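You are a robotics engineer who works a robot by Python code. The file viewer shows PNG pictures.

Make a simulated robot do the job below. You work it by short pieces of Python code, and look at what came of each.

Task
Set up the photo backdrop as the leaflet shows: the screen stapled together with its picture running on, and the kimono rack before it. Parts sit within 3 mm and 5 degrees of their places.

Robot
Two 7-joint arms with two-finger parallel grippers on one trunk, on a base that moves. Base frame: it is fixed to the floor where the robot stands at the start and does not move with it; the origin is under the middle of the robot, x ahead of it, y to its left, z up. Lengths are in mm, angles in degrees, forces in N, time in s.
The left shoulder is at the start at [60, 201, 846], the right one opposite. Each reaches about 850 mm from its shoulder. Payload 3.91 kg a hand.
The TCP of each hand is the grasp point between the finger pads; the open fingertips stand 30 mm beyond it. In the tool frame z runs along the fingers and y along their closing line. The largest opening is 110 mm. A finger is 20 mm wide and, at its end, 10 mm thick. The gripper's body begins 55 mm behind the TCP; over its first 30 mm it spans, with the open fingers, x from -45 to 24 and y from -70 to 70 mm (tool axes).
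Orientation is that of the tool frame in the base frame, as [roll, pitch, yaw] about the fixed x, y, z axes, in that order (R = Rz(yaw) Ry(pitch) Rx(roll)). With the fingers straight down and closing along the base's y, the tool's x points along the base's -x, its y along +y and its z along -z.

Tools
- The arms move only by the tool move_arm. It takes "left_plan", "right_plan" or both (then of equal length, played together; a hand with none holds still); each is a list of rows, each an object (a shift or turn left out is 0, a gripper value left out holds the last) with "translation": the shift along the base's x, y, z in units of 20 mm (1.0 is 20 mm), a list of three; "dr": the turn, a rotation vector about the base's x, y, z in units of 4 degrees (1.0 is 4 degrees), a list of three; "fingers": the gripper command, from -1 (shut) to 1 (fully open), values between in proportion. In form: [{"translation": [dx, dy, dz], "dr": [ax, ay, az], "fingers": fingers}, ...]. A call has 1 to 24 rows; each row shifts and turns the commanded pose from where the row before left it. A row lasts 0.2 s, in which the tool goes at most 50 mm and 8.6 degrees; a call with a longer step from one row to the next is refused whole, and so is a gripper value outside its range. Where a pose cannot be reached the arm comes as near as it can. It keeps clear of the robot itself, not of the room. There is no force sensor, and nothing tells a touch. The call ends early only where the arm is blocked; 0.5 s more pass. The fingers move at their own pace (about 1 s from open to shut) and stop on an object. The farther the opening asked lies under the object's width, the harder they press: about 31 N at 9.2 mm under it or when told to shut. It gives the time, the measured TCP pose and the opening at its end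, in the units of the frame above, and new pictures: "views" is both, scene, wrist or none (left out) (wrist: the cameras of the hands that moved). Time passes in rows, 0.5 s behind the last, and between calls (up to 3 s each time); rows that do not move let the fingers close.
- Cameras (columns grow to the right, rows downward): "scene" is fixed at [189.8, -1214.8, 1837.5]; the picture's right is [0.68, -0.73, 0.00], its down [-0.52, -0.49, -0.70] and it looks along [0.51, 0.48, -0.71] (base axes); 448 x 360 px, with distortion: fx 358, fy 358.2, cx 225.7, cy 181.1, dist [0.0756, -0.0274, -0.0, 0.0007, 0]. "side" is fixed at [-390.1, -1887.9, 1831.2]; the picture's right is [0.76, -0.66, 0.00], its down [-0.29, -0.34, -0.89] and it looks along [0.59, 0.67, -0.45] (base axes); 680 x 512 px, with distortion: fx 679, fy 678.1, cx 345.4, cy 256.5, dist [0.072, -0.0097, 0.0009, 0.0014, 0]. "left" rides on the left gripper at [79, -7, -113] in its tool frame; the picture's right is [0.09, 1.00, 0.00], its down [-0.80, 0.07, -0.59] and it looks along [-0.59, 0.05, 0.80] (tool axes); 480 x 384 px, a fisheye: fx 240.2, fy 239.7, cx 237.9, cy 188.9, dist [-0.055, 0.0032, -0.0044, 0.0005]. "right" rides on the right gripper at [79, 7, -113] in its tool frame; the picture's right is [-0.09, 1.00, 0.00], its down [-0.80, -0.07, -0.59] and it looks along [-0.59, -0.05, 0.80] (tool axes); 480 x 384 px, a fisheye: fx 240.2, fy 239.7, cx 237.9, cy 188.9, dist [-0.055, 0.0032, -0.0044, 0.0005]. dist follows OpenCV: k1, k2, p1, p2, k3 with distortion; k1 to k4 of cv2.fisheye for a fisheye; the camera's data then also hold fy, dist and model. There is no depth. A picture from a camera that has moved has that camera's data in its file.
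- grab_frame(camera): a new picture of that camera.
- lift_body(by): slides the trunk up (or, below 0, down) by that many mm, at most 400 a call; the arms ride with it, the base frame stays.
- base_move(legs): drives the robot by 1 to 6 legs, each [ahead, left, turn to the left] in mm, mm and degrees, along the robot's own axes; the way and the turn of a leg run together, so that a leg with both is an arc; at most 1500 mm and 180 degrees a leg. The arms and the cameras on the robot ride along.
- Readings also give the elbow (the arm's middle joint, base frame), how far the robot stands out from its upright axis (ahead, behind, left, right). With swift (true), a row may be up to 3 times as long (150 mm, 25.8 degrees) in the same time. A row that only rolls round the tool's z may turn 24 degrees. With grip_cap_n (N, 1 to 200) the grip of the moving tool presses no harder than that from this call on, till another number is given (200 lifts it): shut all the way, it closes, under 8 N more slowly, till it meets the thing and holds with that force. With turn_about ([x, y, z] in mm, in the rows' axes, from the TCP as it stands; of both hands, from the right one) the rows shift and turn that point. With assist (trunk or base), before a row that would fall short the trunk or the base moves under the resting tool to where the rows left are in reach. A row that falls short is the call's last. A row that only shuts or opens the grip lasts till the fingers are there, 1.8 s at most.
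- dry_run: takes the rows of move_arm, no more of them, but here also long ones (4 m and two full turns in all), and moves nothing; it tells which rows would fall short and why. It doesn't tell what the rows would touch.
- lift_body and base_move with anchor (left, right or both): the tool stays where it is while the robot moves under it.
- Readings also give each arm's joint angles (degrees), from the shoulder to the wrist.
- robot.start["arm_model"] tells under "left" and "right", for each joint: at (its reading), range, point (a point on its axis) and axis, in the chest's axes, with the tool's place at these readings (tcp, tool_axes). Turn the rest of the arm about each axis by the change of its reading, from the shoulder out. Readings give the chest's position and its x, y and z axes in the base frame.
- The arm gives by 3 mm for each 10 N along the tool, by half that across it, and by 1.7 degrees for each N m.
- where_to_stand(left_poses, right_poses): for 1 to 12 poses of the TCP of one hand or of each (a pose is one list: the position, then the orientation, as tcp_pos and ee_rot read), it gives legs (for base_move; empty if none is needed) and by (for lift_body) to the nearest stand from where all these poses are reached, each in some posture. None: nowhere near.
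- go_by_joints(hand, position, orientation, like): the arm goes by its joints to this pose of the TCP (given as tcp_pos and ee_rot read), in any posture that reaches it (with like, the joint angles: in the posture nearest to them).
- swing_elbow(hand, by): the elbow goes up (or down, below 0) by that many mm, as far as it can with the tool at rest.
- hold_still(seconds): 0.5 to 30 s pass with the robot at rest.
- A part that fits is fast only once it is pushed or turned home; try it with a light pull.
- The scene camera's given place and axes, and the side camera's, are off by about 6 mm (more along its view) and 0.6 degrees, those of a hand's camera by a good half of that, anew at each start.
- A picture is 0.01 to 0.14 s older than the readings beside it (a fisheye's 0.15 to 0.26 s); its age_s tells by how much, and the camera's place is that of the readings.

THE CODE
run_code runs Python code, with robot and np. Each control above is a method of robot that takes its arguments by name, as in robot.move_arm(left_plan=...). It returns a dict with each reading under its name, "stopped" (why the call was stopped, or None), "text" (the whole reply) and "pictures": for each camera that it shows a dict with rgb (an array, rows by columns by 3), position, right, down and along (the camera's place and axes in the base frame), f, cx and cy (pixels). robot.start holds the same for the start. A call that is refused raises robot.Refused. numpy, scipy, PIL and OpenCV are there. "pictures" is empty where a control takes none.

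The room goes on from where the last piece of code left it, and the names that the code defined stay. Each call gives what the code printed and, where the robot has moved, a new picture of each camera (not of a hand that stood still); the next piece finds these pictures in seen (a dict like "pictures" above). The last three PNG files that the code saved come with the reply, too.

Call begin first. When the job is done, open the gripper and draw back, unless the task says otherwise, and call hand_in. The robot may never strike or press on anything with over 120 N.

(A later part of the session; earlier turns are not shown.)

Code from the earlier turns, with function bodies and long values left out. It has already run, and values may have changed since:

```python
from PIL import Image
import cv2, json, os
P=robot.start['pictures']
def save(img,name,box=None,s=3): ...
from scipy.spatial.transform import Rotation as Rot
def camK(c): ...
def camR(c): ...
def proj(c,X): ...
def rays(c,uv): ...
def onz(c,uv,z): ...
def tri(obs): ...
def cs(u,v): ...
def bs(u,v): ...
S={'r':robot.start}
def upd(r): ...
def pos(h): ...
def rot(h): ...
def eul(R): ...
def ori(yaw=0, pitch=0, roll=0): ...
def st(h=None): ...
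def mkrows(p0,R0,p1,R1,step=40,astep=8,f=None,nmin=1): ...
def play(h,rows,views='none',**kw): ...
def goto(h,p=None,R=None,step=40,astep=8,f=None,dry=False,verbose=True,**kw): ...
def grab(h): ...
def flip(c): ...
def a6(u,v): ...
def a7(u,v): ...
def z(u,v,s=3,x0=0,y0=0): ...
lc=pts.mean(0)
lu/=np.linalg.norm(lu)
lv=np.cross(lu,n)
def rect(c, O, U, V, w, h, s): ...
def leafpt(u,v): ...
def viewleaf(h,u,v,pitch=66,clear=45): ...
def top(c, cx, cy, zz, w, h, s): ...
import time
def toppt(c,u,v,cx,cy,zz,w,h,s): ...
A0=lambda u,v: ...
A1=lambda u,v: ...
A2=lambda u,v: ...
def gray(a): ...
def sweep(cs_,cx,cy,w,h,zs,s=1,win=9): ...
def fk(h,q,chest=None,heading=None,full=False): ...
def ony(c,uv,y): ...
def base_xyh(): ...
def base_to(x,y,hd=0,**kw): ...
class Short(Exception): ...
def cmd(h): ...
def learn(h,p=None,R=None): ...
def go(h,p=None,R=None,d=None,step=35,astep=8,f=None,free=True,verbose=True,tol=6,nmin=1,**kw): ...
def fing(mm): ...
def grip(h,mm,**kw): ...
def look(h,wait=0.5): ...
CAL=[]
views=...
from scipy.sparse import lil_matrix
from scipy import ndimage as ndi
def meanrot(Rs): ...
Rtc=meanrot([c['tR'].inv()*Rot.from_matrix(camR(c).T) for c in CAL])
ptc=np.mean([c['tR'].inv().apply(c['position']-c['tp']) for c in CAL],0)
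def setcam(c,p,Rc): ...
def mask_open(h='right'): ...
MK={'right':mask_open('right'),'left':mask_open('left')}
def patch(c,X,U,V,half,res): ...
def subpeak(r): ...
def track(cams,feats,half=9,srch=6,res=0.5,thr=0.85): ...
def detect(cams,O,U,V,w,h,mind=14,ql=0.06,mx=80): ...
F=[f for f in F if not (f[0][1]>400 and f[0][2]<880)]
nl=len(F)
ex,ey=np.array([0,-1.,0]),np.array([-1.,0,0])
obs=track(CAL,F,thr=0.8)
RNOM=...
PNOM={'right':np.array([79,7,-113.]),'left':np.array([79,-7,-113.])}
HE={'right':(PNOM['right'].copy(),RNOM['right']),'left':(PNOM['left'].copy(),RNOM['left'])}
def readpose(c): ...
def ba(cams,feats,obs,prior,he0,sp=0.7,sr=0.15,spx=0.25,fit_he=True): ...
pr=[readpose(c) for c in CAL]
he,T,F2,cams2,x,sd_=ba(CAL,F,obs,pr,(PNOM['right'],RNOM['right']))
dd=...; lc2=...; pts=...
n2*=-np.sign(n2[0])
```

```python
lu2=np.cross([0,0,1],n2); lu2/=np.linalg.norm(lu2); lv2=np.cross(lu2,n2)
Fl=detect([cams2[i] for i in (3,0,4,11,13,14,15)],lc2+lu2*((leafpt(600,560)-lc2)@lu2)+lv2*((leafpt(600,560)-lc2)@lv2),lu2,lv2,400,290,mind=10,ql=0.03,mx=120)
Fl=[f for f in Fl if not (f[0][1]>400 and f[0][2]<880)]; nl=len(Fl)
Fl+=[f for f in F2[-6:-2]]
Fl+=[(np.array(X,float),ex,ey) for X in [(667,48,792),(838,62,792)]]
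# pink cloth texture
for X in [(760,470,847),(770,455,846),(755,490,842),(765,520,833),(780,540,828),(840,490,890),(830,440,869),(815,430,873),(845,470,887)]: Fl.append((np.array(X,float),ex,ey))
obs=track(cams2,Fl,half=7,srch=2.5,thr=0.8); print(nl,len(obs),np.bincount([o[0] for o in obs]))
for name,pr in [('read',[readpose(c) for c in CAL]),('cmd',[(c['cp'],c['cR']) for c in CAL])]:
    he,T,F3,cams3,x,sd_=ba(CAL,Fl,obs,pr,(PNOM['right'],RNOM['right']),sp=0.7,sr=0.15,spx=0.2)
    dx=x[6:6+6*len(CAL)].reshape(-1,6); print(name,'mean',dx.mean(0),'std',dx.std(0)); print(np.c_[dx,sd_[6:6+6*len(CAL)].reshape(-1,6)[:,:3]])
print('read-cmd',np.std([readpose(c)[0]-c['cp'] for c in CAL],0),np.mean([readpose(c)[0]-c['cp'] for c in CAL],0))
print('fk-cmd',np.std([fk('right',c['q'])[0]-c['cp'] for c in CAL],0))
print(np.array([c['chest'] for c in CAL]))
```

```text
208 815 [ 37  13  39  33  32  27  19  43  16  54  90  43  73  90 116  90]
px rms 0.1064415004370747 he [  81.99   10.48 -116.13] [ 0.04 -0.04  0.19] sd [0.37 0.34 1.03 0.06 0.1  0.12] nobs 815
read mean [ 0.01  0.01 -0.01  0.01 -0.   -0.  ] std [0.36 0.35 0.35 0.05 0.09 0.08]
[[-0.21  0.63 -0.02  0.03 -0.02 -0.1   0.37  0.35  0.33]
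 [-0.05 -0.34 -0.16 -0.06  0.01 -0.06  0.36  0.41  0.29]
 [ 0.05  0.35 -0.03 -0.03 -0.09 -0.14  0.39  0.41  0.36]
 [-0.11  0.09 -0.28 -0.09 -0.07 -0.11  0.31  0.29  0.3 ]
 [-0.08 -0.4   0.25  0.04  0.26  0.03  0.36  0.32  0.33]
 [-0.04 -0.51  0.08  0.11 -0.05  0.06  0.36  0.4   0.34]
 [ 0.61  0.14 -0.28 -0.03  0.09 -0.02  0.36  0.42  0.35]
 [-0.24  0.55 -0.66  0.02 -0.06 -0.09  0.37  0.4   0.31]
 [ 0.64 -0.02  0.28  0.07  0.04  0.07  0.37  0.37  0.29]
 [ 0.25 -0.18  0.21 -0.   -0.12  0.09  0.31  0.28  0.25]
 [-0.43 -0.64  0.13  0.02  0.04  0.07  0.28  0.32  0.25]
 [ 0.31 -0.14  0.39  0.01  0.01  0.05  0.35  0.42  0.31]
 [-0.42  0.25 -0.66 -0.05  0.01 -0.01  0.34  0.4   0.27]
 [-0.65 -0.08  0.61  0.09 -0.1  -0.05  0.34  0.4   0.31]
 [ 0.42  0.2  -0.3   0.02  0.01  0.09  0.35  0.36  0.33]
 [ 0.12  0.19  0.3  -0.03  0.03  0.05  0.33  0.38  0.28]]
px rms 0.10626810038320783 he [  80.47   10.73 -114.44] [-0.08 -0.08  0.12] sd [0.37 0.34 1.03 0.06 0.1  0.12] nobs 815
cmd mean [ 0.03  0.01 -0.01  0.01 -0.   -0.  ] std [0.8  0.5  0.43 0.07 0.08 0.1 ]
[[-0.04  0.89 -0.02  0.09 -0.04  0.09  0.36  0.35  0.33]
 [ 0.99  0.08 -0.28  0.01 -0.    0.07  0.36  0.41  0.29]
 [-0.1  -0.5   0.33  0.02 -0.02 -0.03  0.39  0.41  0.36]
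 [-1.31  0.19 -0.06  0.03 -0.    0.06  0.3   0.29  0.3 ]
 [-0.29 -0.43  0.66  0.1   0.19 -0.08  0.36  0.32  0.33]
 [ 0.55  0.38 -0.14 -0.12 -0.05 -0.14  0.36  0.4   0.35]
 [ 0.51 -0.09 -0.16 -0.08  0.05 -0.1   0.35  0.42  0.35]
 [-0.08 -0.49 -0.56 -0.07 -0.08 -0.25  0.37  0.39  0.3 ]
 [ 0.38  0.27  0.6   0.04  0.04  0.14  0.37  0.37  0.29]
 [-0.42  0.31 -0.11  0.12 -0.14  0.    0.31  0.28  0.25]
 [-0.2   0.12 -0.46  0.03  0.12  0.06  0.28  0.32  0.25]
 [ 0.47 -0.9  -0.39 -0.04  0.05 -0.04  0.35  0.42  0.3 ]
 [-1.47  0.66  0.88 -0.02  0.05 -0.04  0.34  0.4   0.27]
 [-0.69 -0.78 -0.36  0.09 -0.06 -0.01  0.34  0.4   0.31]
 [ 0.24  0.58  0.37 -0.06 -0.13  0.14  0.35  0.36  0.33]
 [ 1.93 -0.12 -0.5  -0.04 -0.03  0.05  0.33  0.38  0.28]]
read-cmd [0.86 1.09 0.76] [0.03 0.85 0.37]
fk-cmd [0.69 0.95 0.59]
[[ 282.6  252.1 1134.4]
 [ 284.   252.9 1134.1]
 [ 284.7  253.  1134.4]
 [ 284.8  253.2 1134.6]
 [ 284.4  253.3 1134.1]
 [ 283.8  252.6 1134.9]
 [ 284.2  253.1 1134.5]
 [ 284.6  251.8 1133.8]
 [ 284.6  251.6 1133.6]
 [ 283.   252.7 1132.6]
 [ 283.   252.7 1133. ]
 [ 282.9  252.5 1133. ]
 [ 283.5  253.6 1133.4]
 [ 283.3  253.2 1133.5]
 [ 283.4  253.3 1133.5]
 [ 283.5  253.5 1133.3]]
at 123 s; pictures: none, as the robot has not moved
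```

```python
pr=[]
for c in CAL:
    p,R_=readpose(c); pr.append((0.7*p+0.3*(c['cp']+[0.03,0.85,0.37]),meanrot([R_,R_,c['cR']])))
he,T,F3,cams3,x,sd_=ba(CAL,Fl,obs,pr,(PNOM['right'],RNOM['right']),sp=0.45,sr=0.1,spx=0.2)
HE['right']=he
def toolcam(c,he=None):
    he=he or HE[c['hand']]; return setcam(c,he[0],he[1])
def overlay(c,segs,box,s=6,pts=(),gain=1.0,name=None,gam=1.0):
    img=c['rgb'][box[1]:box[3],box[0]:box[2]].astype(np.float32)
    img=np.clip(255*(np.clip(img*gain,0,255)/255)**gam,0,255).astype(np.uint8)
    im=cv2.resize(np.ascontiguousarray(img),None,fx=s,fy=s,interpolation=cv2.INTER_CUBIC)
    def tp(uv): return np.round((((uv-np.array(box[:2]))+.5)*s-.5)*16).astype(np.int32)
    for sg in segs:
        a,b=np.array(sg[0],float),np.array(sg[1],float); col=sg[2] if len(sg)>2 else (0,255,255)
        uv=proj(c,a+np.linspace(0,1,12)[:,None]*(b-a))
        cv2.polylines(im,[tp(uv)],False,col,1,cv2.LINE_AA,4)
    for p in pts:
        cv2.circle(im,tuple(int(t) for t in tp(proj(c,p))[0]),40,(255,0,255),1,cv2.LINE_AA,4)
    if name: Image.fromarray(im).save(name)
    return im
def fingersegs(g):
    S_=[]
    for s_ in (1,-1):
        y=s_*g/2; y2=s_*(g/2+10)
        S_+=[((10,y,30),(-10,y,30)),((10,y,30),(10,y,-30)),((-10,y,30),(-10,y,-30)),((10,y,30),(10,y2,30))]
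    return S_
go('right',[700,-250,1050],ori(60,0),step=45)
W=[]
for g in [110,60,20,0]:
    grip('right',g); W.append(look('right'))
print([c['gap'] for c in W])
overlay(toolcam(W[0]),fingersegs(W[0]['gap']),(110,125,370,225),5,name='a.png',gam=0.7)
overlay(toolcam(W[1]),fingersegs(W[1]['gap']),(150,125,330,225),7,name='b.png',gam=0.7)
Image.fromarray(np.hstack([overlay(toolcam(c),fingersegs(c['gap']),(195,125,280,225),8,gam=0.7) for c in W[2:]])).save('c.png')
```

```text
px rms 0.1079261542308478 he [  81.49   10.63 -115.96] [ 0.01 -0.09  0.21] sd [0.27 0.25 0.77 0.05 0.08 0.09] nobs 815
right cmd [ 700. -250. 1050.] err [-0.4  0.7  1.7] rerr [ 0.17 -0.1   0.  ] gap 110.1 q4 90.4
[110.1, 59.6, 19.8, 0.0]
at 132 s; pictures: scene, right, side, a.png, b.png, c.png
```

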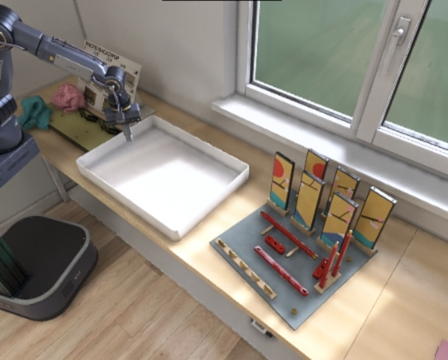

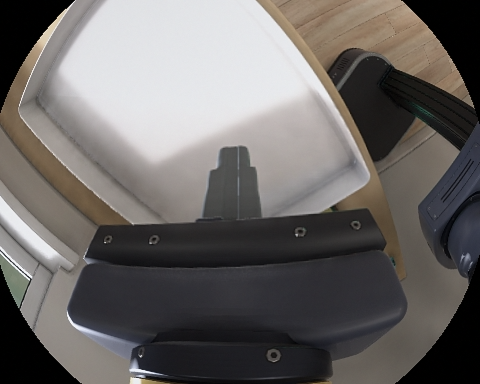

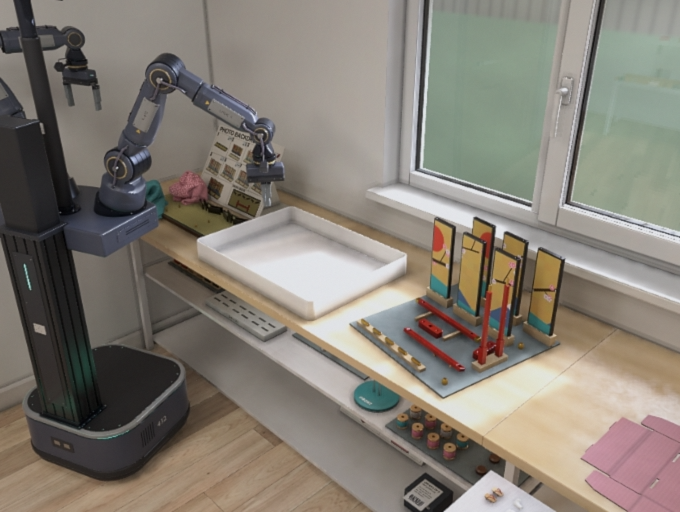

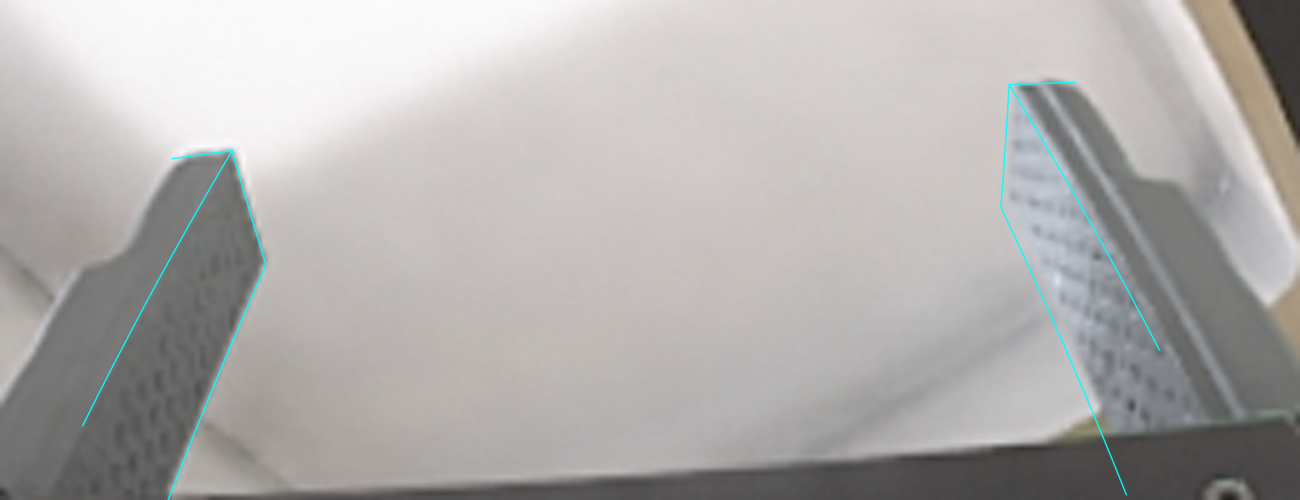

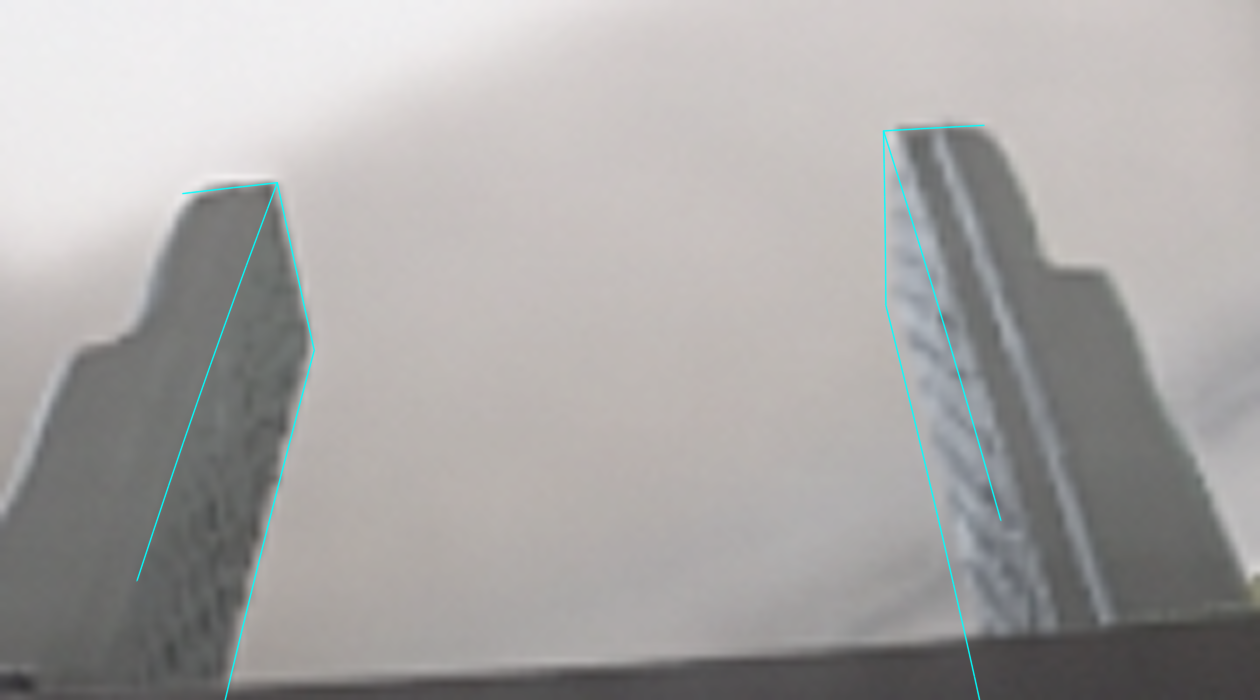

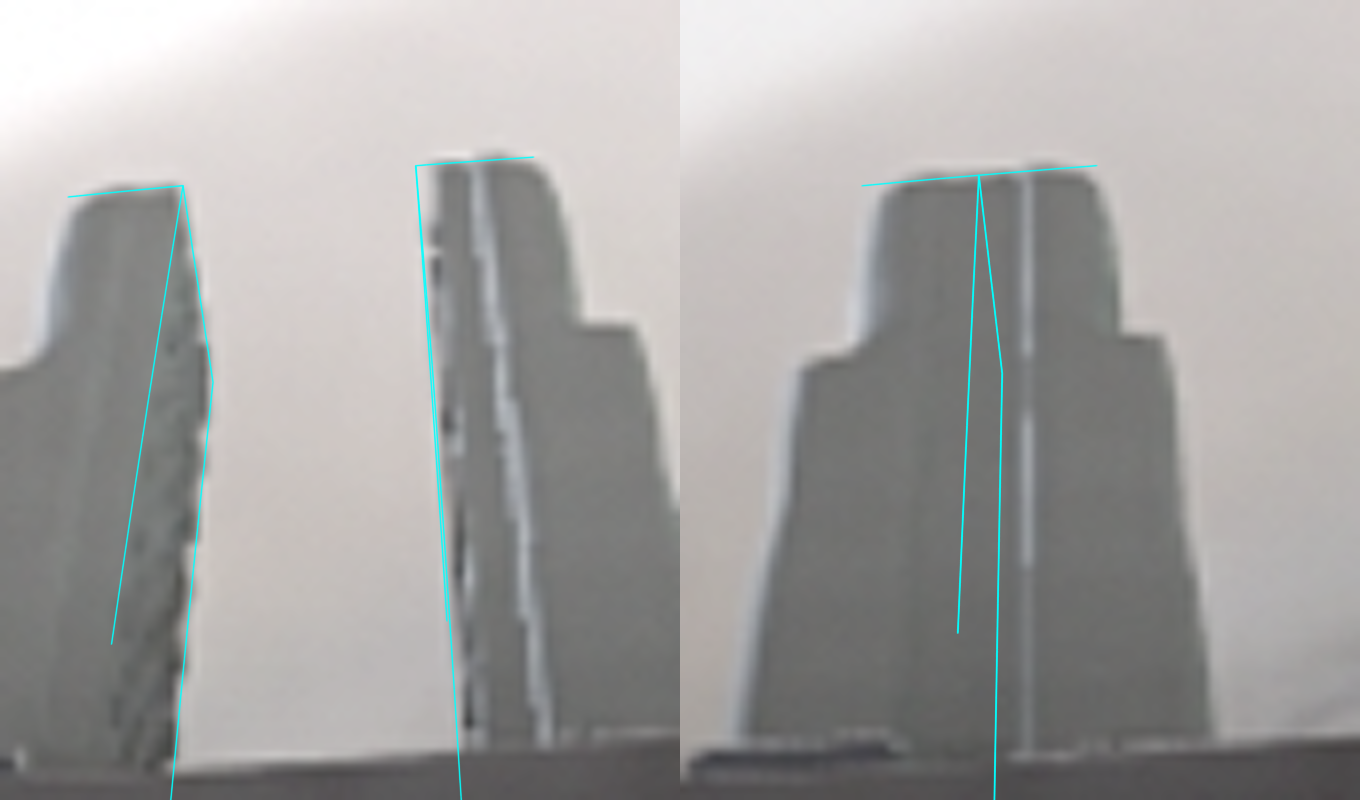

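```python
def mask_gap(g,h='right'):
    m=np.zeros((384,480),np.uint8); cv2.circle(m,(238,189),246,1,-1)
    body=[(60,384),(60,290),(82,238),(92,219),(380,203),(392,210),(412,290),(412,384)] if h=='right' else [(50,384),(50,280),(70,215),(85,192),(380,210),(395,240),(412,290),(412,384)]
    cv2.fillPoly(m,[np.array(body)],0)
    tc=setcam(dict(P[h]),*HE[h])
    for s_ in(1,-1):
        pts=[(x,s_*(g/2+y),zz) for x in(-11,11) for y,zz in[(-.6,30.7),(10.5,30.7),(11,12),(-.6,-40)]]
        cv2.fillConvexPoly(m,cv2.convexHull(np.round(proj(tc,pts)).astype(np.int32)),0)
        pts=[(x,s_*(g/2+y),zz) for x in(-11,11) for y,zz in[(0,12),(15,12),(17,-40),(0,-40)]]
        cv2.fillConvexPoly(m,cv2.convexHull(np.round(proj(tc,pts)).astype(np.int32)),0)
    return m
def shot(h='right',wait=0.5,free=True):
    c=look(h,wait); p,R_=readpose(c)
    if free:
        learn(h,p,R_); k=cmd(h); p=0.72*p+0.28*k['p']; R_=meanrot([R_,R_,k['R']])
    c['T']=(p,R_); c['mask']=mask_gap(c['gap'],h)
    return placed(c,p,R_)
def placed(c,p,R_):
    he=HE[c['hand']]; d=setcam(c,p+R_.apply(he[0]),R_*he[1]); d['T']=(np.array(p),R_); return d
cams3=[dict(c,T=t) for c,t in zip(cams3,T)]
go('right',[790,150,1000],ori(60,0),step=45)
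SL=[]
for p,a in [([815,190,875],(73,0,0)),([812,270,875],(113,0,0)),([805,345,875],(73,0,0)),([830,235,875],(3,0,0)),([830,330,875],(3,0,0)),([830,140,875],(3,0,0)),([820,250,875],(3,25,0))]:
    go('right',p,ori(*a)); SL.append(shot())
def flipbox(c,box,s,gam=0.6,name=None):
    return overlay(c,[],box,s,gam=gam,name=name)
Image.fromarray(np.hstack([flipbox(c,(180,20,300,190),5) for c in SL[:2]])).save('a.png')
flipbox(SL[3],(100,30,380,170),5,name='b.png'); flipbox(SL[6],(100,30,380,170),5,name='c.png')
```

```text
right cmd [ 790.  150. 1000.] err [-1.1  0.6  1. ] rerr [ 0.09 -0.05 -0.1 ] gap 0.0 q4 109.5
right cmd [815. 190. 875.] err [ 0.   0.8 -2.3] rerr [-0.1   0.03 -0.3 ] gap 0.0 q4 102.7
right cmd [812. 270. 875.] err [-0.5  2.4  1.8] rerr [ 0.13 -0.05  0.1 ] gap 0.0 q4 97.8
right cmd [805. 345. 875.] err [-1.1  0.4 -0.9] rerr [ 0.   0.  -0.2] gap 0.0 q4 90.3
right cmd [830. 235. 875.] err [-2.9  0.2 -0.3] rerr [-0.12  0.29 -0.1 ] gap 0.0 q4 96.8
right cmd [830. 330. 875.] err [-0.6  0.8 -0.4] rerr [ 0.11 -0.19  0.1 ] gap 0.0 q4 87.2
right cmd [830. 140. 875.] err [-2.2  1.1  0.3] rerr [ 0.12 -0.29  0.2 ] gap 0.0 q4 101.9
right cmd [820. 250. 875.] err [0.1 0.5 0.4] rerr [ 0.09  0.1  -0.06] gap 0.0 q4 114.4
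at 150 s; pictures: scene, right, side, a.png, b.png, c.png
```

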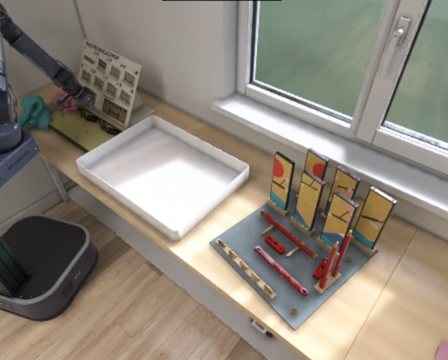

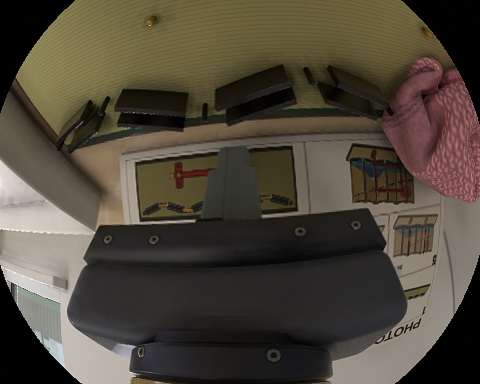

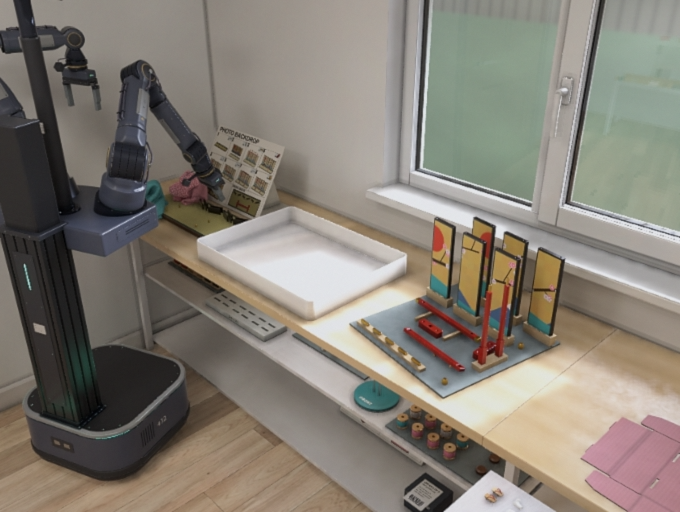

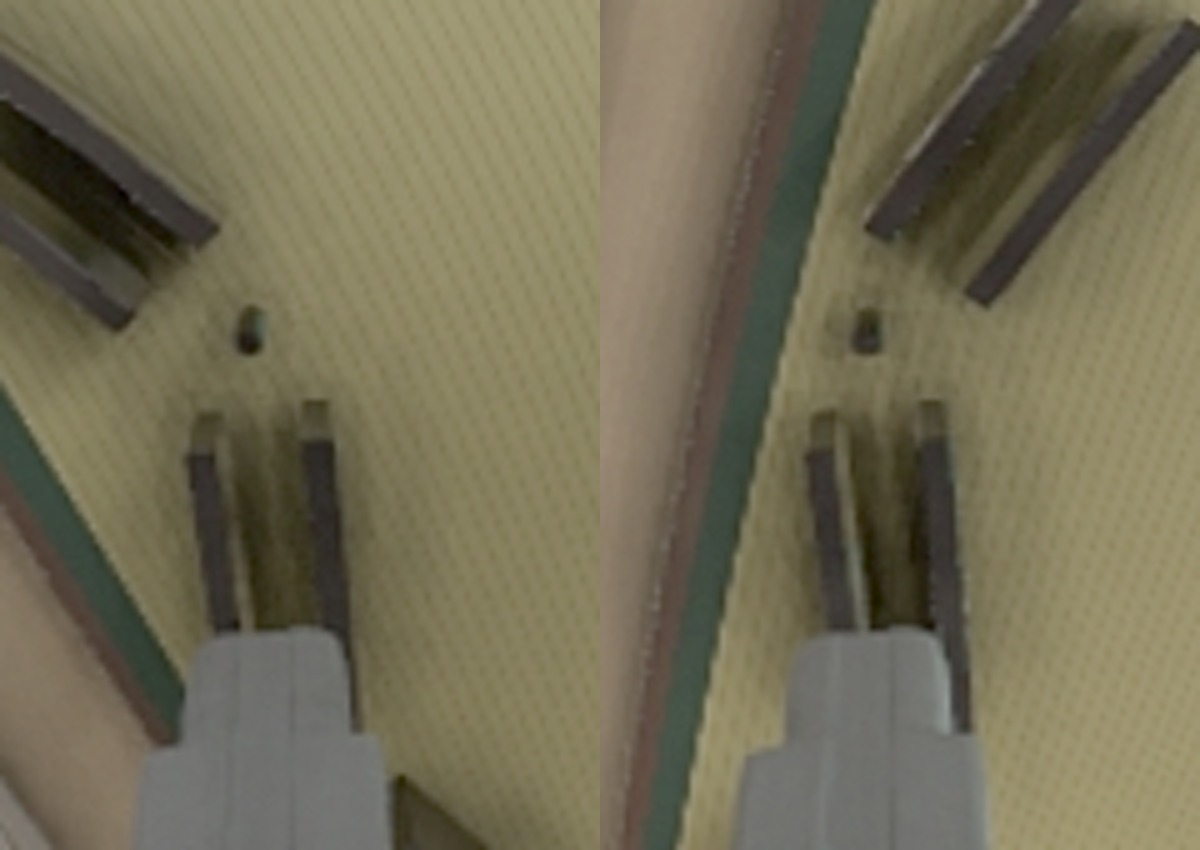

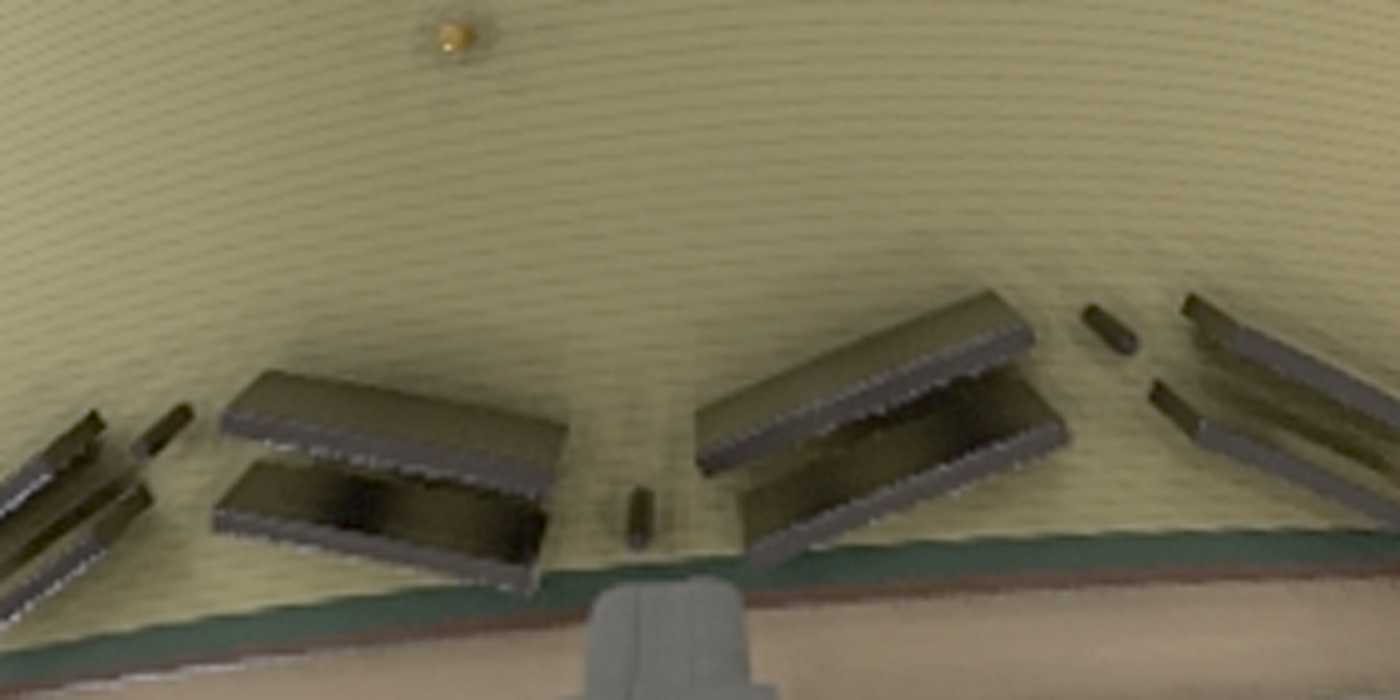

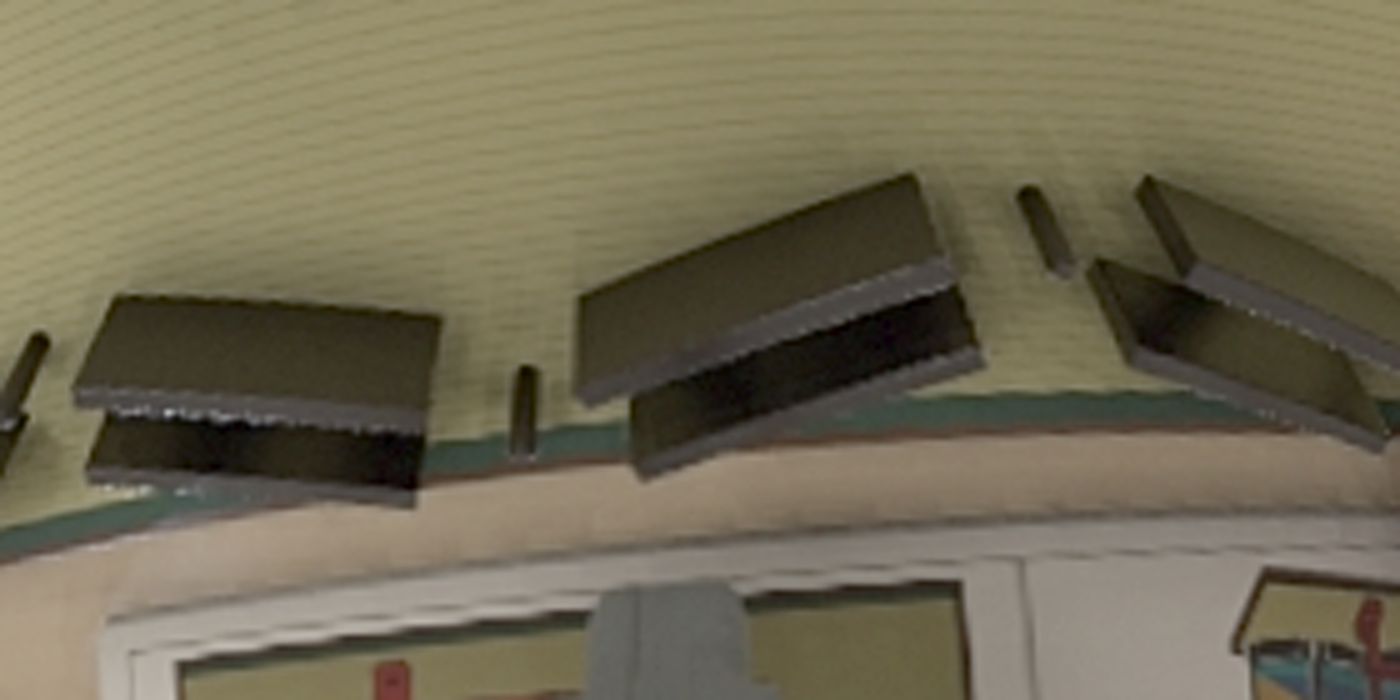

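```python
zb=lambda u,v:z(u,v,5,100,30)
for nm,a,b in [('s5 fb r',(272,370),(115,295)),('s5 fb l',(570,426),(442,317)),('s5 ft r',(220,412),(76,385)),('s5 ft l',(555,475),(428,408)),('s5 bt r',(213,530),(87,480)),('s5 bt l',(532,595),(415,507)),
 ('s4 fb r',(696,410),(580,297)),('s4 fb l',(990,290),(914,174)),('s4 bt r',(755,568),(645,478)),('s4 bt l',(1070,437),(985,363)),('pin45 b',(641,495),(526,373)),('pin45 t',(638,538),(523,452)),('pin34 b',(1092,315),(1028,195)),('pin34 t',(1128,343),(1064,268)),('pin56 b',(185,412),(40,340)),('pin56 t',(142,450),(8,420))]:
    print(nm,*tri([(SL[3],zb(*a)),(SL[6],zb(*b))]))
def gm(im,g=0.6): return (255*(im/255.)**g).astype(np.uint8)
Image.fromarray(gm(top(cams3[0],750,290,790,560,240,2.5))).save('a.png')
```

```text
s5 fb r [795.54 167.62 798.2 ] [[-0.7, -0.2], [0.8, 0.0]]
s5 fb l [811.4  218.81 797.51] [[-0.6, -0.1], [0.6, 0.1]]
s5 ft r [796.56 166.2  818.56] [[0.2, 0.1], [-0.3, 0.0]]
s5 ft l [812.84 218.43 817.55] [[-0.4, -0.1], [0.4, 0.0]]
s5 bt r [816.81 159.98 818.45] [[-0.5, -0.1], [0.5, -0.0]]
s5 bt l [833.23 212.6  818.25] [[-0.7, -0.1], [0.7, 0.1]]
s4 fb r [809.4  240.43 798.26] [[-0.3, -0.0], [0.3, 0.0]]
s4 fb l [787.97 289.61 798.35] [[-0.2, -0.0], [0.2, 0.0]]
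s4 bt r [829.52 248.89 819.32] [[-0.4, -0.1], [0.4, 0.1]]
s4 bt l [806.5  297.91 820.52] [[-0.6, -0.1], [0.7, 0.1]]
pin45 b [824.92 230.22 797.61] [[-0.4, -0.1], [0.4, 0.0]]
pin45 t [824.91 230.63 816.36] [[-0.3, -0.0], [0.3, 0.0]]
pin34 b [791.63 307.83 797.26] [[-0.6, -0.1], [0.7, 0.1]]
pin34 t [791.44 307.81 816.69] [[-0.4, -0.0], [0.4, 0.1]]
pin56 b [801.36 149.52 797.49] [[-0.2, -0.1], [0.2, -0.0]]
pin56 t [801.59 150.05 817.05] [[0.4, 0.1], [-0.5, 0.0]]
at 150 s; pictures: a.png
```

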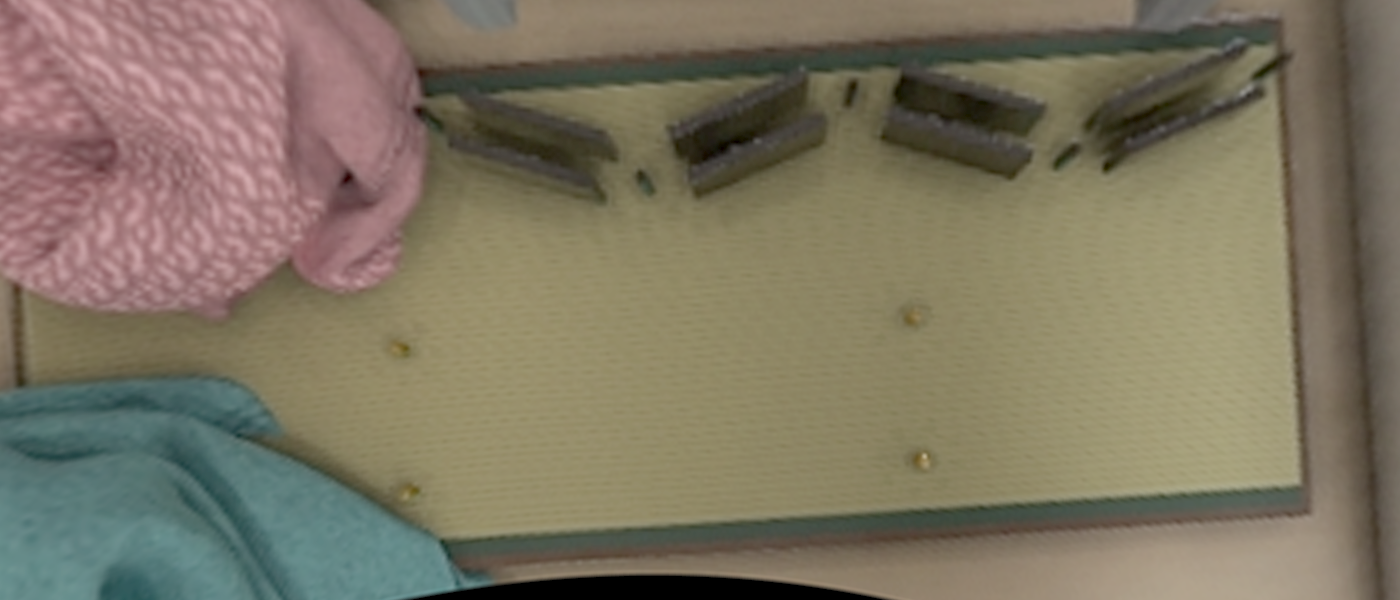

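```python
def Rz(a): a=np.radians(a); c,s=np.cos(a),np.sin(a); return np.array([[c,-s,0],[s,c,0],[0,0,1.]])
def RV(v): return Rot.from_rotvec(v,degrees=True).as_matrix()
def Box(c,R,hs,edges='all',n=None,w=1.,solid=True): return dict(k='box',c=np.array(c,float),R=R,hs=np.array(hs,float),edges=edges,n=n,w=w,solid=solid)
def Line(a,b,n=10,w=1.,pol=None): return dict(k='line',a=np.array(a,float),b=np.array(b,float),n=n,w=w,pol=pol)
def Cyl(a,b,r,n=4,w=1.,cap=False): return dict(k='cyl',a=np.array(a,float),b=np.array(b,float),r=r,n=n,w=w,cap=cap)
def Circ(c,R,r,n=12,w=1.): return dict(k='circ',c=np.array(c,float),R=R,r=r,n=n,w=w)
def Sph(c,r,n=16,w=1.): return dict(k='sph',c=np.array(c,float),r=r,n=n,w=w)
def sample(prims,eye):
    Xs=[];Ts=[];Is=[];Ws=[];Ss=[];eid=0
    def add(X,T,w,sil=True):
        nonlocal eid
        Xs.append(X);Ts.append(np.broadcast_to(T,X.shape));Is.append(np.full(len(X),eid));Ws.append(np.full(len(X),w));Ss.append(np.full(len(X),sil));eid+=1
    for p in prims:
        if p['w']==0: continue
        k=p['k']
        if k=='line':
            t=(np.arange(p['n'])+.5)/p['n']; d=p['b']-p['a']; add(p['a']+t[:,None]*d,d/np.linalg.norm(d),p['w'])
        elif k=='box':
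            el=p['R'].T@(eye-p['c']); hs=p['hs']
            for ax in range(3):
                a1,a2=(ax+1)%3,(ax+2)%3; n_=p['n'][ax]
                if n_==0: continue
                t=((np.arange(n_)+.5)/n_*2-1)*(1-0.5/max(n_,2))
                for s1 in(-1,1):
                    for s2 in(-1,1):
                        L=np.zeros((n_,3)); L[:,ax]=t*hs[ax]; L[:,a1]=s1*hs[a1]; L[:,a2]=s2*hs[a2]
                        f1=s1*el[a1]>hs[a1]; f2=s2*el[a2]>hs[a2]
                        w=p['w']*(1 if f1!=f2 else (0.4 if (f1 and p['edges']=='all') else (1e-6 if f1 else 0)))
                        if p.get('nobottom') and ax!=2 and L[0,2]<0: w=min(w,1e-6)
                        add(p['c']+L@p['R'].T,p['R'][:,ax],w,f1!=f2)
        elif k=='cyl':
            d=p['b']-p['a']; u=d/np.linalg.norm(d); t=(np.arange(p['n'])+.5)/p['n']; C=p['a']+t[:,None]*d
            s_=np.cross(u,eye-C); s_/=np.linalg.norm(s_,axis=1)[:,None]
            add(C+p['r']*s_,u,p['w']); add(C-p['r']*s_,u,p['w'])
        elif k=='circ':
            a=np.arange(p['n'])*2*np.pi/p['n']; U,V=p['R'][:,0],p['R'][:,1]
            add(p['c']+p['r']*(np.cos(a)[:,None]*U+np.sin(a)[:,None]*V),-np.sin(a)[:,None]*U+np.cos(a)[:,None]*V,p['w'])
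        elif k=='sph':
            v=eye-p['c']; D=np.linalg.norm(v); v/=D; U=np.cross(v,[0.3,0.5,0.1]); U/=np.linalg.norm(U); V=np.cross(v,U); a=np.arange(p['n'])*2*np.pi/p['n']
            r_=p['r']*np.sqrt(1-(p['r']/D)**2)
            add(p['c']+v*p['r']**2/D+r_*(np.cos(a)[:,None]*U+np.sin(a)[:,None]*V),-np.sin(a)[:,None]*U+np.cos(a)[:,None]*V,p['w'])
    return np.vstack(Xs),np.vstack(Ts),np.concatenate(Is),np.concatenate(Ws),np.concatenate(Ss)
def hidden(prims,eye,X,eps=0.25):
    hid=np.zeros(len(X),bool)
    for p in prims:
        if p['k']=='box' and p['solid']:
            o=p['R'].T@(eye-p['c']); d=(X-eye)@p['R']; d=np.where(np.abs(d)<1e-9,1e-9,d); hs=p['hs']-eps
            t1=(-hs-o)/d; t2=(hs-o)/d; tn=np.minimum(t1,t2).max(1); tf=np.maximum(t1,t2).min(1)
            hid|=(tn<tf)&(tn<1)&(tf>0)
    return hid
def edgeobs(c,prims,r=3.,thr=6.,sep=2.0):
    X,Tn,I,Wt,Sil=sample(prims,c['position'])
    uv=proj(c,X); t=proj(c,X+0.3*Tn)-uv; ln=np.linalg.norm(t,axis=1); t/=np.maximum(ln,1e-9)[:,None]; nn=np.c_[-t[:,1],t[:,0]]
    H_,W_=c['rgb'].shape[:2]
    vis=(Wt>0)&~hidden(prims,c['position'],X)&(uv[:,0]>4)&(uv[:,0]<W_-5)&(uv[:,1]>3)&(uv[:,1]<H_-5)&((X-c['position'])@c['along']>0)
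    idx=np.where(vis)[0]
    if len(idx)==0: return idx,None,None,None
    dist=np.linalg.norm(X[idx]-c['position'],axis=1); good=(Wt[idx]>1e-3)&(ln[idx]/0.3*dist/c['f']>0.15)
    D=uv[idx][:,None]-uv[idx][None]; dn=np.abs((D*nn[idx][:,None]).sum(2)); dt=np.abs((D*t[idx][:,None]).sum(2))
    near=(dn<sep)&(dt<5)&(I[idx][:,None]!=I[idx][None])&(np.abs(t[idx]@t[idx].T)>0.85)&(Sil[idx][None]|~Sil[idx][:,None])
    good&=~near.any(1); idx=idx[good]
    if len(idx)==0: return idx,None,None,None
    if 'f32' not in c: c['f32']=(255*(c['rgb']/255.)**0.8).astype(np.float32)
    s_=np.arange(-r-1,r+1.01,0.25); prof=0; okm=np.ones(len(idx),bool)
    for a in(-1,0,1):
        Q=(uv[idx][:,None]+s_[None,:,None]*nn[idx][:,None]+a*t[idx][:,None]).astype(np.float32)
        prof=prof+cv2.remap(c['f32'],Q[...,0],Q[...,1],cv2.INTER_CUBIC)/3
        if 'mask' in c: okm&=cv2.remap(c['mask'],Q[...,0],Q[...,1],cv2.INTER_NEAREST).min(1)>0
    g=np.linalg.norm(ndi.gaussian_filter1d(prof,1.6,axis=1,order=1),axis=2)*4/np.sqrt(3)
    pk=np.zeros_like(g,bool); pk[:,1:-1]=(g[:,1:-1]>g[:,:-2])&(g[:,1:-1]>=g[:,2:]); pk&=np.abs(s_)[None]<=r
    sc_=np.where(pk,g*np.exp(-0.5*(s_/(0.7*r))**2)[None],0); j=np.clip(sc_.argmax(1),1,len(s_)-2); a=np.arange(len(idx))
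    g0,g1,g2=g[a,j-1],g[a,j],g[a,j+1]; off=s_[j]+0.25*0.5*(g0-g2)/np.minimum(g0-2*g1+g2,-1e-6)
    okm&=(sc_.max(1)>0)&(g1>thr)
    w=Wt[idx]*np.clip(g1/(3*thr),0.4,1)
    return idx[okm],(uv[idx]+off[:,None]*nn[idx])[okm],nn[idx][okm],w[okm]
def fit(model,par,sig,cams,radii=(4,3,2,1.5),sp=0.4,sr=0.1,spx=0.45,thr=6.,verbose=True,sep=2.0):
    # model(par,cam)->prims ; sig: dict of free params -> prior sigma ; cameras get small pose corrections
    keys=list(sig); K=len(keys); N=len(cams); p0=dict(par); par=dict(par); dx=np.zeros((N,6))
    def camof(i):
        c=cams[i]
        if 'T' not in c: return c
        d=placed(c,c['T'][0]+dx[i,:3],Rot.from_rotvec(dx[i,3:],degrees=True)*c['T'][1]); return d
    for c in cams:
        if 'f32' not in c: c['f32']=(255*(c['rgb']/255.)**0.8).astype(np.float32)
    pw=np.r_[[1/sig[k] for k in keys],np.tile([1/sp]*3+[1/sr]*3,N)]
    for r in radii:
        ob=[]; Js=[]; rs=[]; ws=[]
        for i in range(N):
            c=camof(i); pr_=model(par,c); idx,q,nn,w=edgeobs(c,pr_,r,thr,sep); ob.append(len(idx))
            if len(idx)==0: continue
            f=lambda pp,cc:((proj(cc,sample(model(pp,cc),cc['position'])[0][idx])-q)*nn).sum(1)
            r0=f(par,c); J=np.zeros((len(idx),K+6*N))
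            for j,k in enumerate(keys): J[:,j]=(f(dict(par,**{k:par[k]+0.01}),c)-r0)/0.01
            if 'T' in c:
                for j in range(6):
                    dx[i,j]+=0.01; J[:,K+6*i+j]=(f(par,camof(i))-r0)/0.01; dx[i,j]-=0.01
            Js.append(J); rs.append(r0); ws.append(w)
        J=np.vstack(Js); r0=np.concatenate(rs); w=np.concatenate(ws); x0=np.r_[[par[k]-p0[k] for k in keys],dx.ravel()]; d=np.zeros(K+6*N)
        for it in range(12):
            e=r0+J@d; sc_=max(0.4,r/3*(1 if it<4 else 0.6)); ww=w/(1+(e/sc_)**2)/spx**2
            A=J.T@(J*ww[:,None])+np.diag(pw**2); d=-np.linalg.solve(A,J.T@(ww*r0)+pw**2*x0)
        for j,k in enumerate(keys): par[k]+=d[j]
        dx+=d[K:].reshape(N,6)
    sd_=np.sqrt(np.diag(np.linalg.inv(A))); e=r0+J@d
    if verbose: print('n',ob,'med|e| %.2f'%np.median(np.abs(e)),' '.join('%s=%.2f(%.2f)'%(k,par[k],sd_[j]) for j,k in enumerate(keys)))
    return par,[camof(i) for i in range(N)],dx
def show(c,prims,box=None,s=5,gam=0.7,name=None,margin=15,flipv=False,dots=True):
    X,Tn,I,Wt,_=sample(prims,c['position']); v=(Wt>0)&~hidden(prims,c['position'],X)&((X-c['position'])@c['along']>0); uv=proj(c,X[v])
    if box is None:
        box=(int(max(0,uv[:,0].min()-margin)),int(max(0,uv[:,1].min()-margin)),int(min(480,uv[:,0].max()+margin)),int(min(230,uv[:,1].max()+margin)))
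    im=overlay(c,[],box,s,gam=gam)
    if dots:
        for q in uv: cv2.circle(im,tuple(int(t) for t in np.round(((q-box[:2]+.5)*s-.5)*16)),20,(0,255,255),-1,cv2.LINE_AA,4)
    if flipv: im=np.ascontiguousarray(im[::-1,::-1])
    if name: Image.fromarray(im).save(name)
    return im
def tile(ims,name,cols=None):
    cols=cols or len(ims); h=max(i.shape[0] for i in ims); w=max(i.shape[1] for i in ims); rows=-(-len(ims)//cols)
    out=np.zeros((rows*h,cols*w,3),np.uint8)
    for k,i in enumerate(ims): out[k//cols*h:k//cols*h+i.shape[0],k%cols*w:k%cols*w+i.shape[1]]=i
    Image.fromarray(out).save(name)
# base: origin = middle of the zigzag line, at the base top
BP=dict(x=806.,y=308.7,z=798.,yaw=3.5,L=84.,ang=20.,sl=54.,gap=13.,wt=4.,wh=21.,pr=2.,ph=19.,xb=28.,xf=-146.,ye=250.,fx=-108.,fd=28.,fy=100.)
def bw(b,X): return np.array([b['x'],b['y'],b['z']])+Rz(b['yaw'])@np.array(X,float)
def joint(b,j):  # j=0..6 from the left; odd joints are in front
    a=np.radians(b['ang']); return np.array([b['L']*np.sin(a)/2*(1 if j%2==0 else -1),(3-j)*b['L']*np.cos(a),0])
def slot(b,i):  # i=1..6 -> centre (world, on base top), yaw of the face normal
    return bw(b,(joint(b,i-1)+joint(b,i))/2), b['yaw']+(-b['ang'] if i%2==1 else b['ang'])
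def basemodel(b,c=None,slots=(3,4,5,6)):
    pr=[]
    for i in slots:
        C,a=slot(b,i); R_=Rz(a)
        for s_ in(-1,1): pr.append(Box(C+R_@[s_*(b['gap']+b['wt'])/2,0,b['wh']/2],R_,[b['wt']/2,b['sl']/2,b['wh']/2],edges='sil',n=(1,6,3)))
    for j in (3,4,5,6): pr.append(Cyl(bw(b,joint(b,j)+[0,0,2]),bw(b,joint(b,j)+[0,0,b['ph']-2]),b['pr'],n=3))
    pr.append(Line(bw(b,[b['xb'],60,0]),bw(b,[b['xb'],-240,0]),30,w=0.6))
    pr.append(Line(bw(b,[b['xf'],70,0]),bw(b,[b['xf'],-240,0]),30,w=0.6))
    pr.append(Line(bw(b,[b['xf']+5,-b['ye'],0]),bw(b,[b['xb']-30,-b['ye'],0]),12,w=0.4))
    return pr
print(slot(BP,4),slot(BP,5),bw(BP,joint(BP,3)),bw(BP,joint(BP,4)))
for c in cams3: c['mask']=mask_gap(110)
tile([show(c,basemodel(BP),(20,0,440,170),3) for c in (cams3[0],SL[3])],'a.png',1)
```

```text
(array([808.41, 269.31, 798.  ]), 23.5) (array([813.23, 190.52, 798.  ]), -16.5) [791.66 307.82 798.  ] [825.16 230.79 798.  ]
at 150 s; pictures: a.png
```

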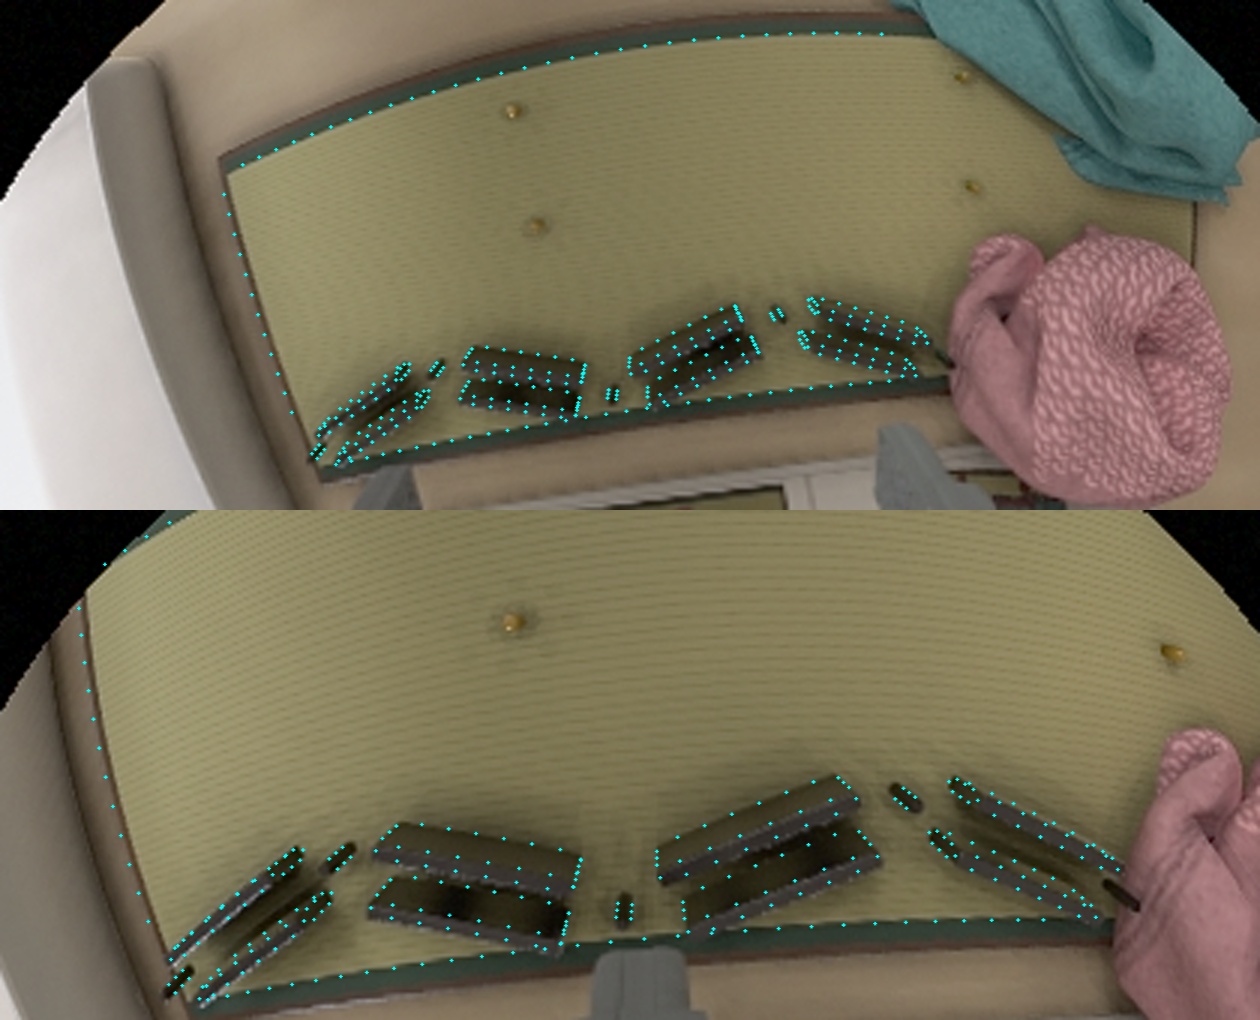

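```python
t0=time.time()
BP['ye']=245; BP['xf']=-145
BP2,bc,dx=fit(basemodel,BP,dict(x=3,y=3,z=3,yaw=1,L=1,ang=1,sl=2,gap=2,wt=1,wh=2,pr=.5,xb=3,xf=3,ye=4),cams3+SL,radii=(3,2,1.5,1.5))
print(time.time()-t0,dx.std(0))
tile([show(c,basemodel(BP2),(100,30,380,160),5) for c in (bc[-4],bc[-1])],'a.png',1)
# foot pins: enlarge in several views
def crop3(c,X,half=12,s=10,gam=0.7,prims=None):
    u,v=np.round(proj(c,X)[0]).astype(int); box=(u-half,v-half,u+half,v+half)
    if box[0]<0 or box[1]<0 or box[2]>c['rgb'].shape[1] or box[3]>c['rgb'].shape[0]: return np.zeros((2*half*s,2*half*s,3),np.uint8)
    return show(c,prims,box,s,gam) if prims else overlay(c,[],box,s,gam=gam,pts=[X])
ims=[]
for sy in(-1,1):
    for sx in (1,-1):
        X=bw(BP2,[BP2['fx']+sx*28,sy*100,0]); print(X)
        ims+=[crop3(c,X,10,10) for c in (bc[0],bc[1],bc[4],bc[11],bc[12],bc[-1],bc[-5])]
tile(ims,'b.png',7)
```

```text
n [194, 208, 193, 206, 162, 158, 168, 157, 187, 158, 133, 157, 71, 104, 143, 151, 110, 108, 97, 193, 175, 182, 155] med|e| 0.15 x=806.76(0.12) y=310.15(0.12) z=795.36(0.27) yaw=3.57(0.02) L=85.65(0.09) ang=20.02(0.04) sl=54.88(0.08) gap=12.59(0.06) wt=4.55(0.04) wh=23.75(0.11) pr=2.14(0.03) xb=27.35(0.06) xf=-146.71(0.16) ye=249.10(0.29)
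11.524772644042969 [0.24 0.29 0.18 0.03 0.03 0.04]
[733.14 205.36 795.36]
[677.25 201.88 795.36]
[720.69 404.98 795.36]
[664.8  401.49 795.36]
at 150 s; pictures: a.png, b.png
```

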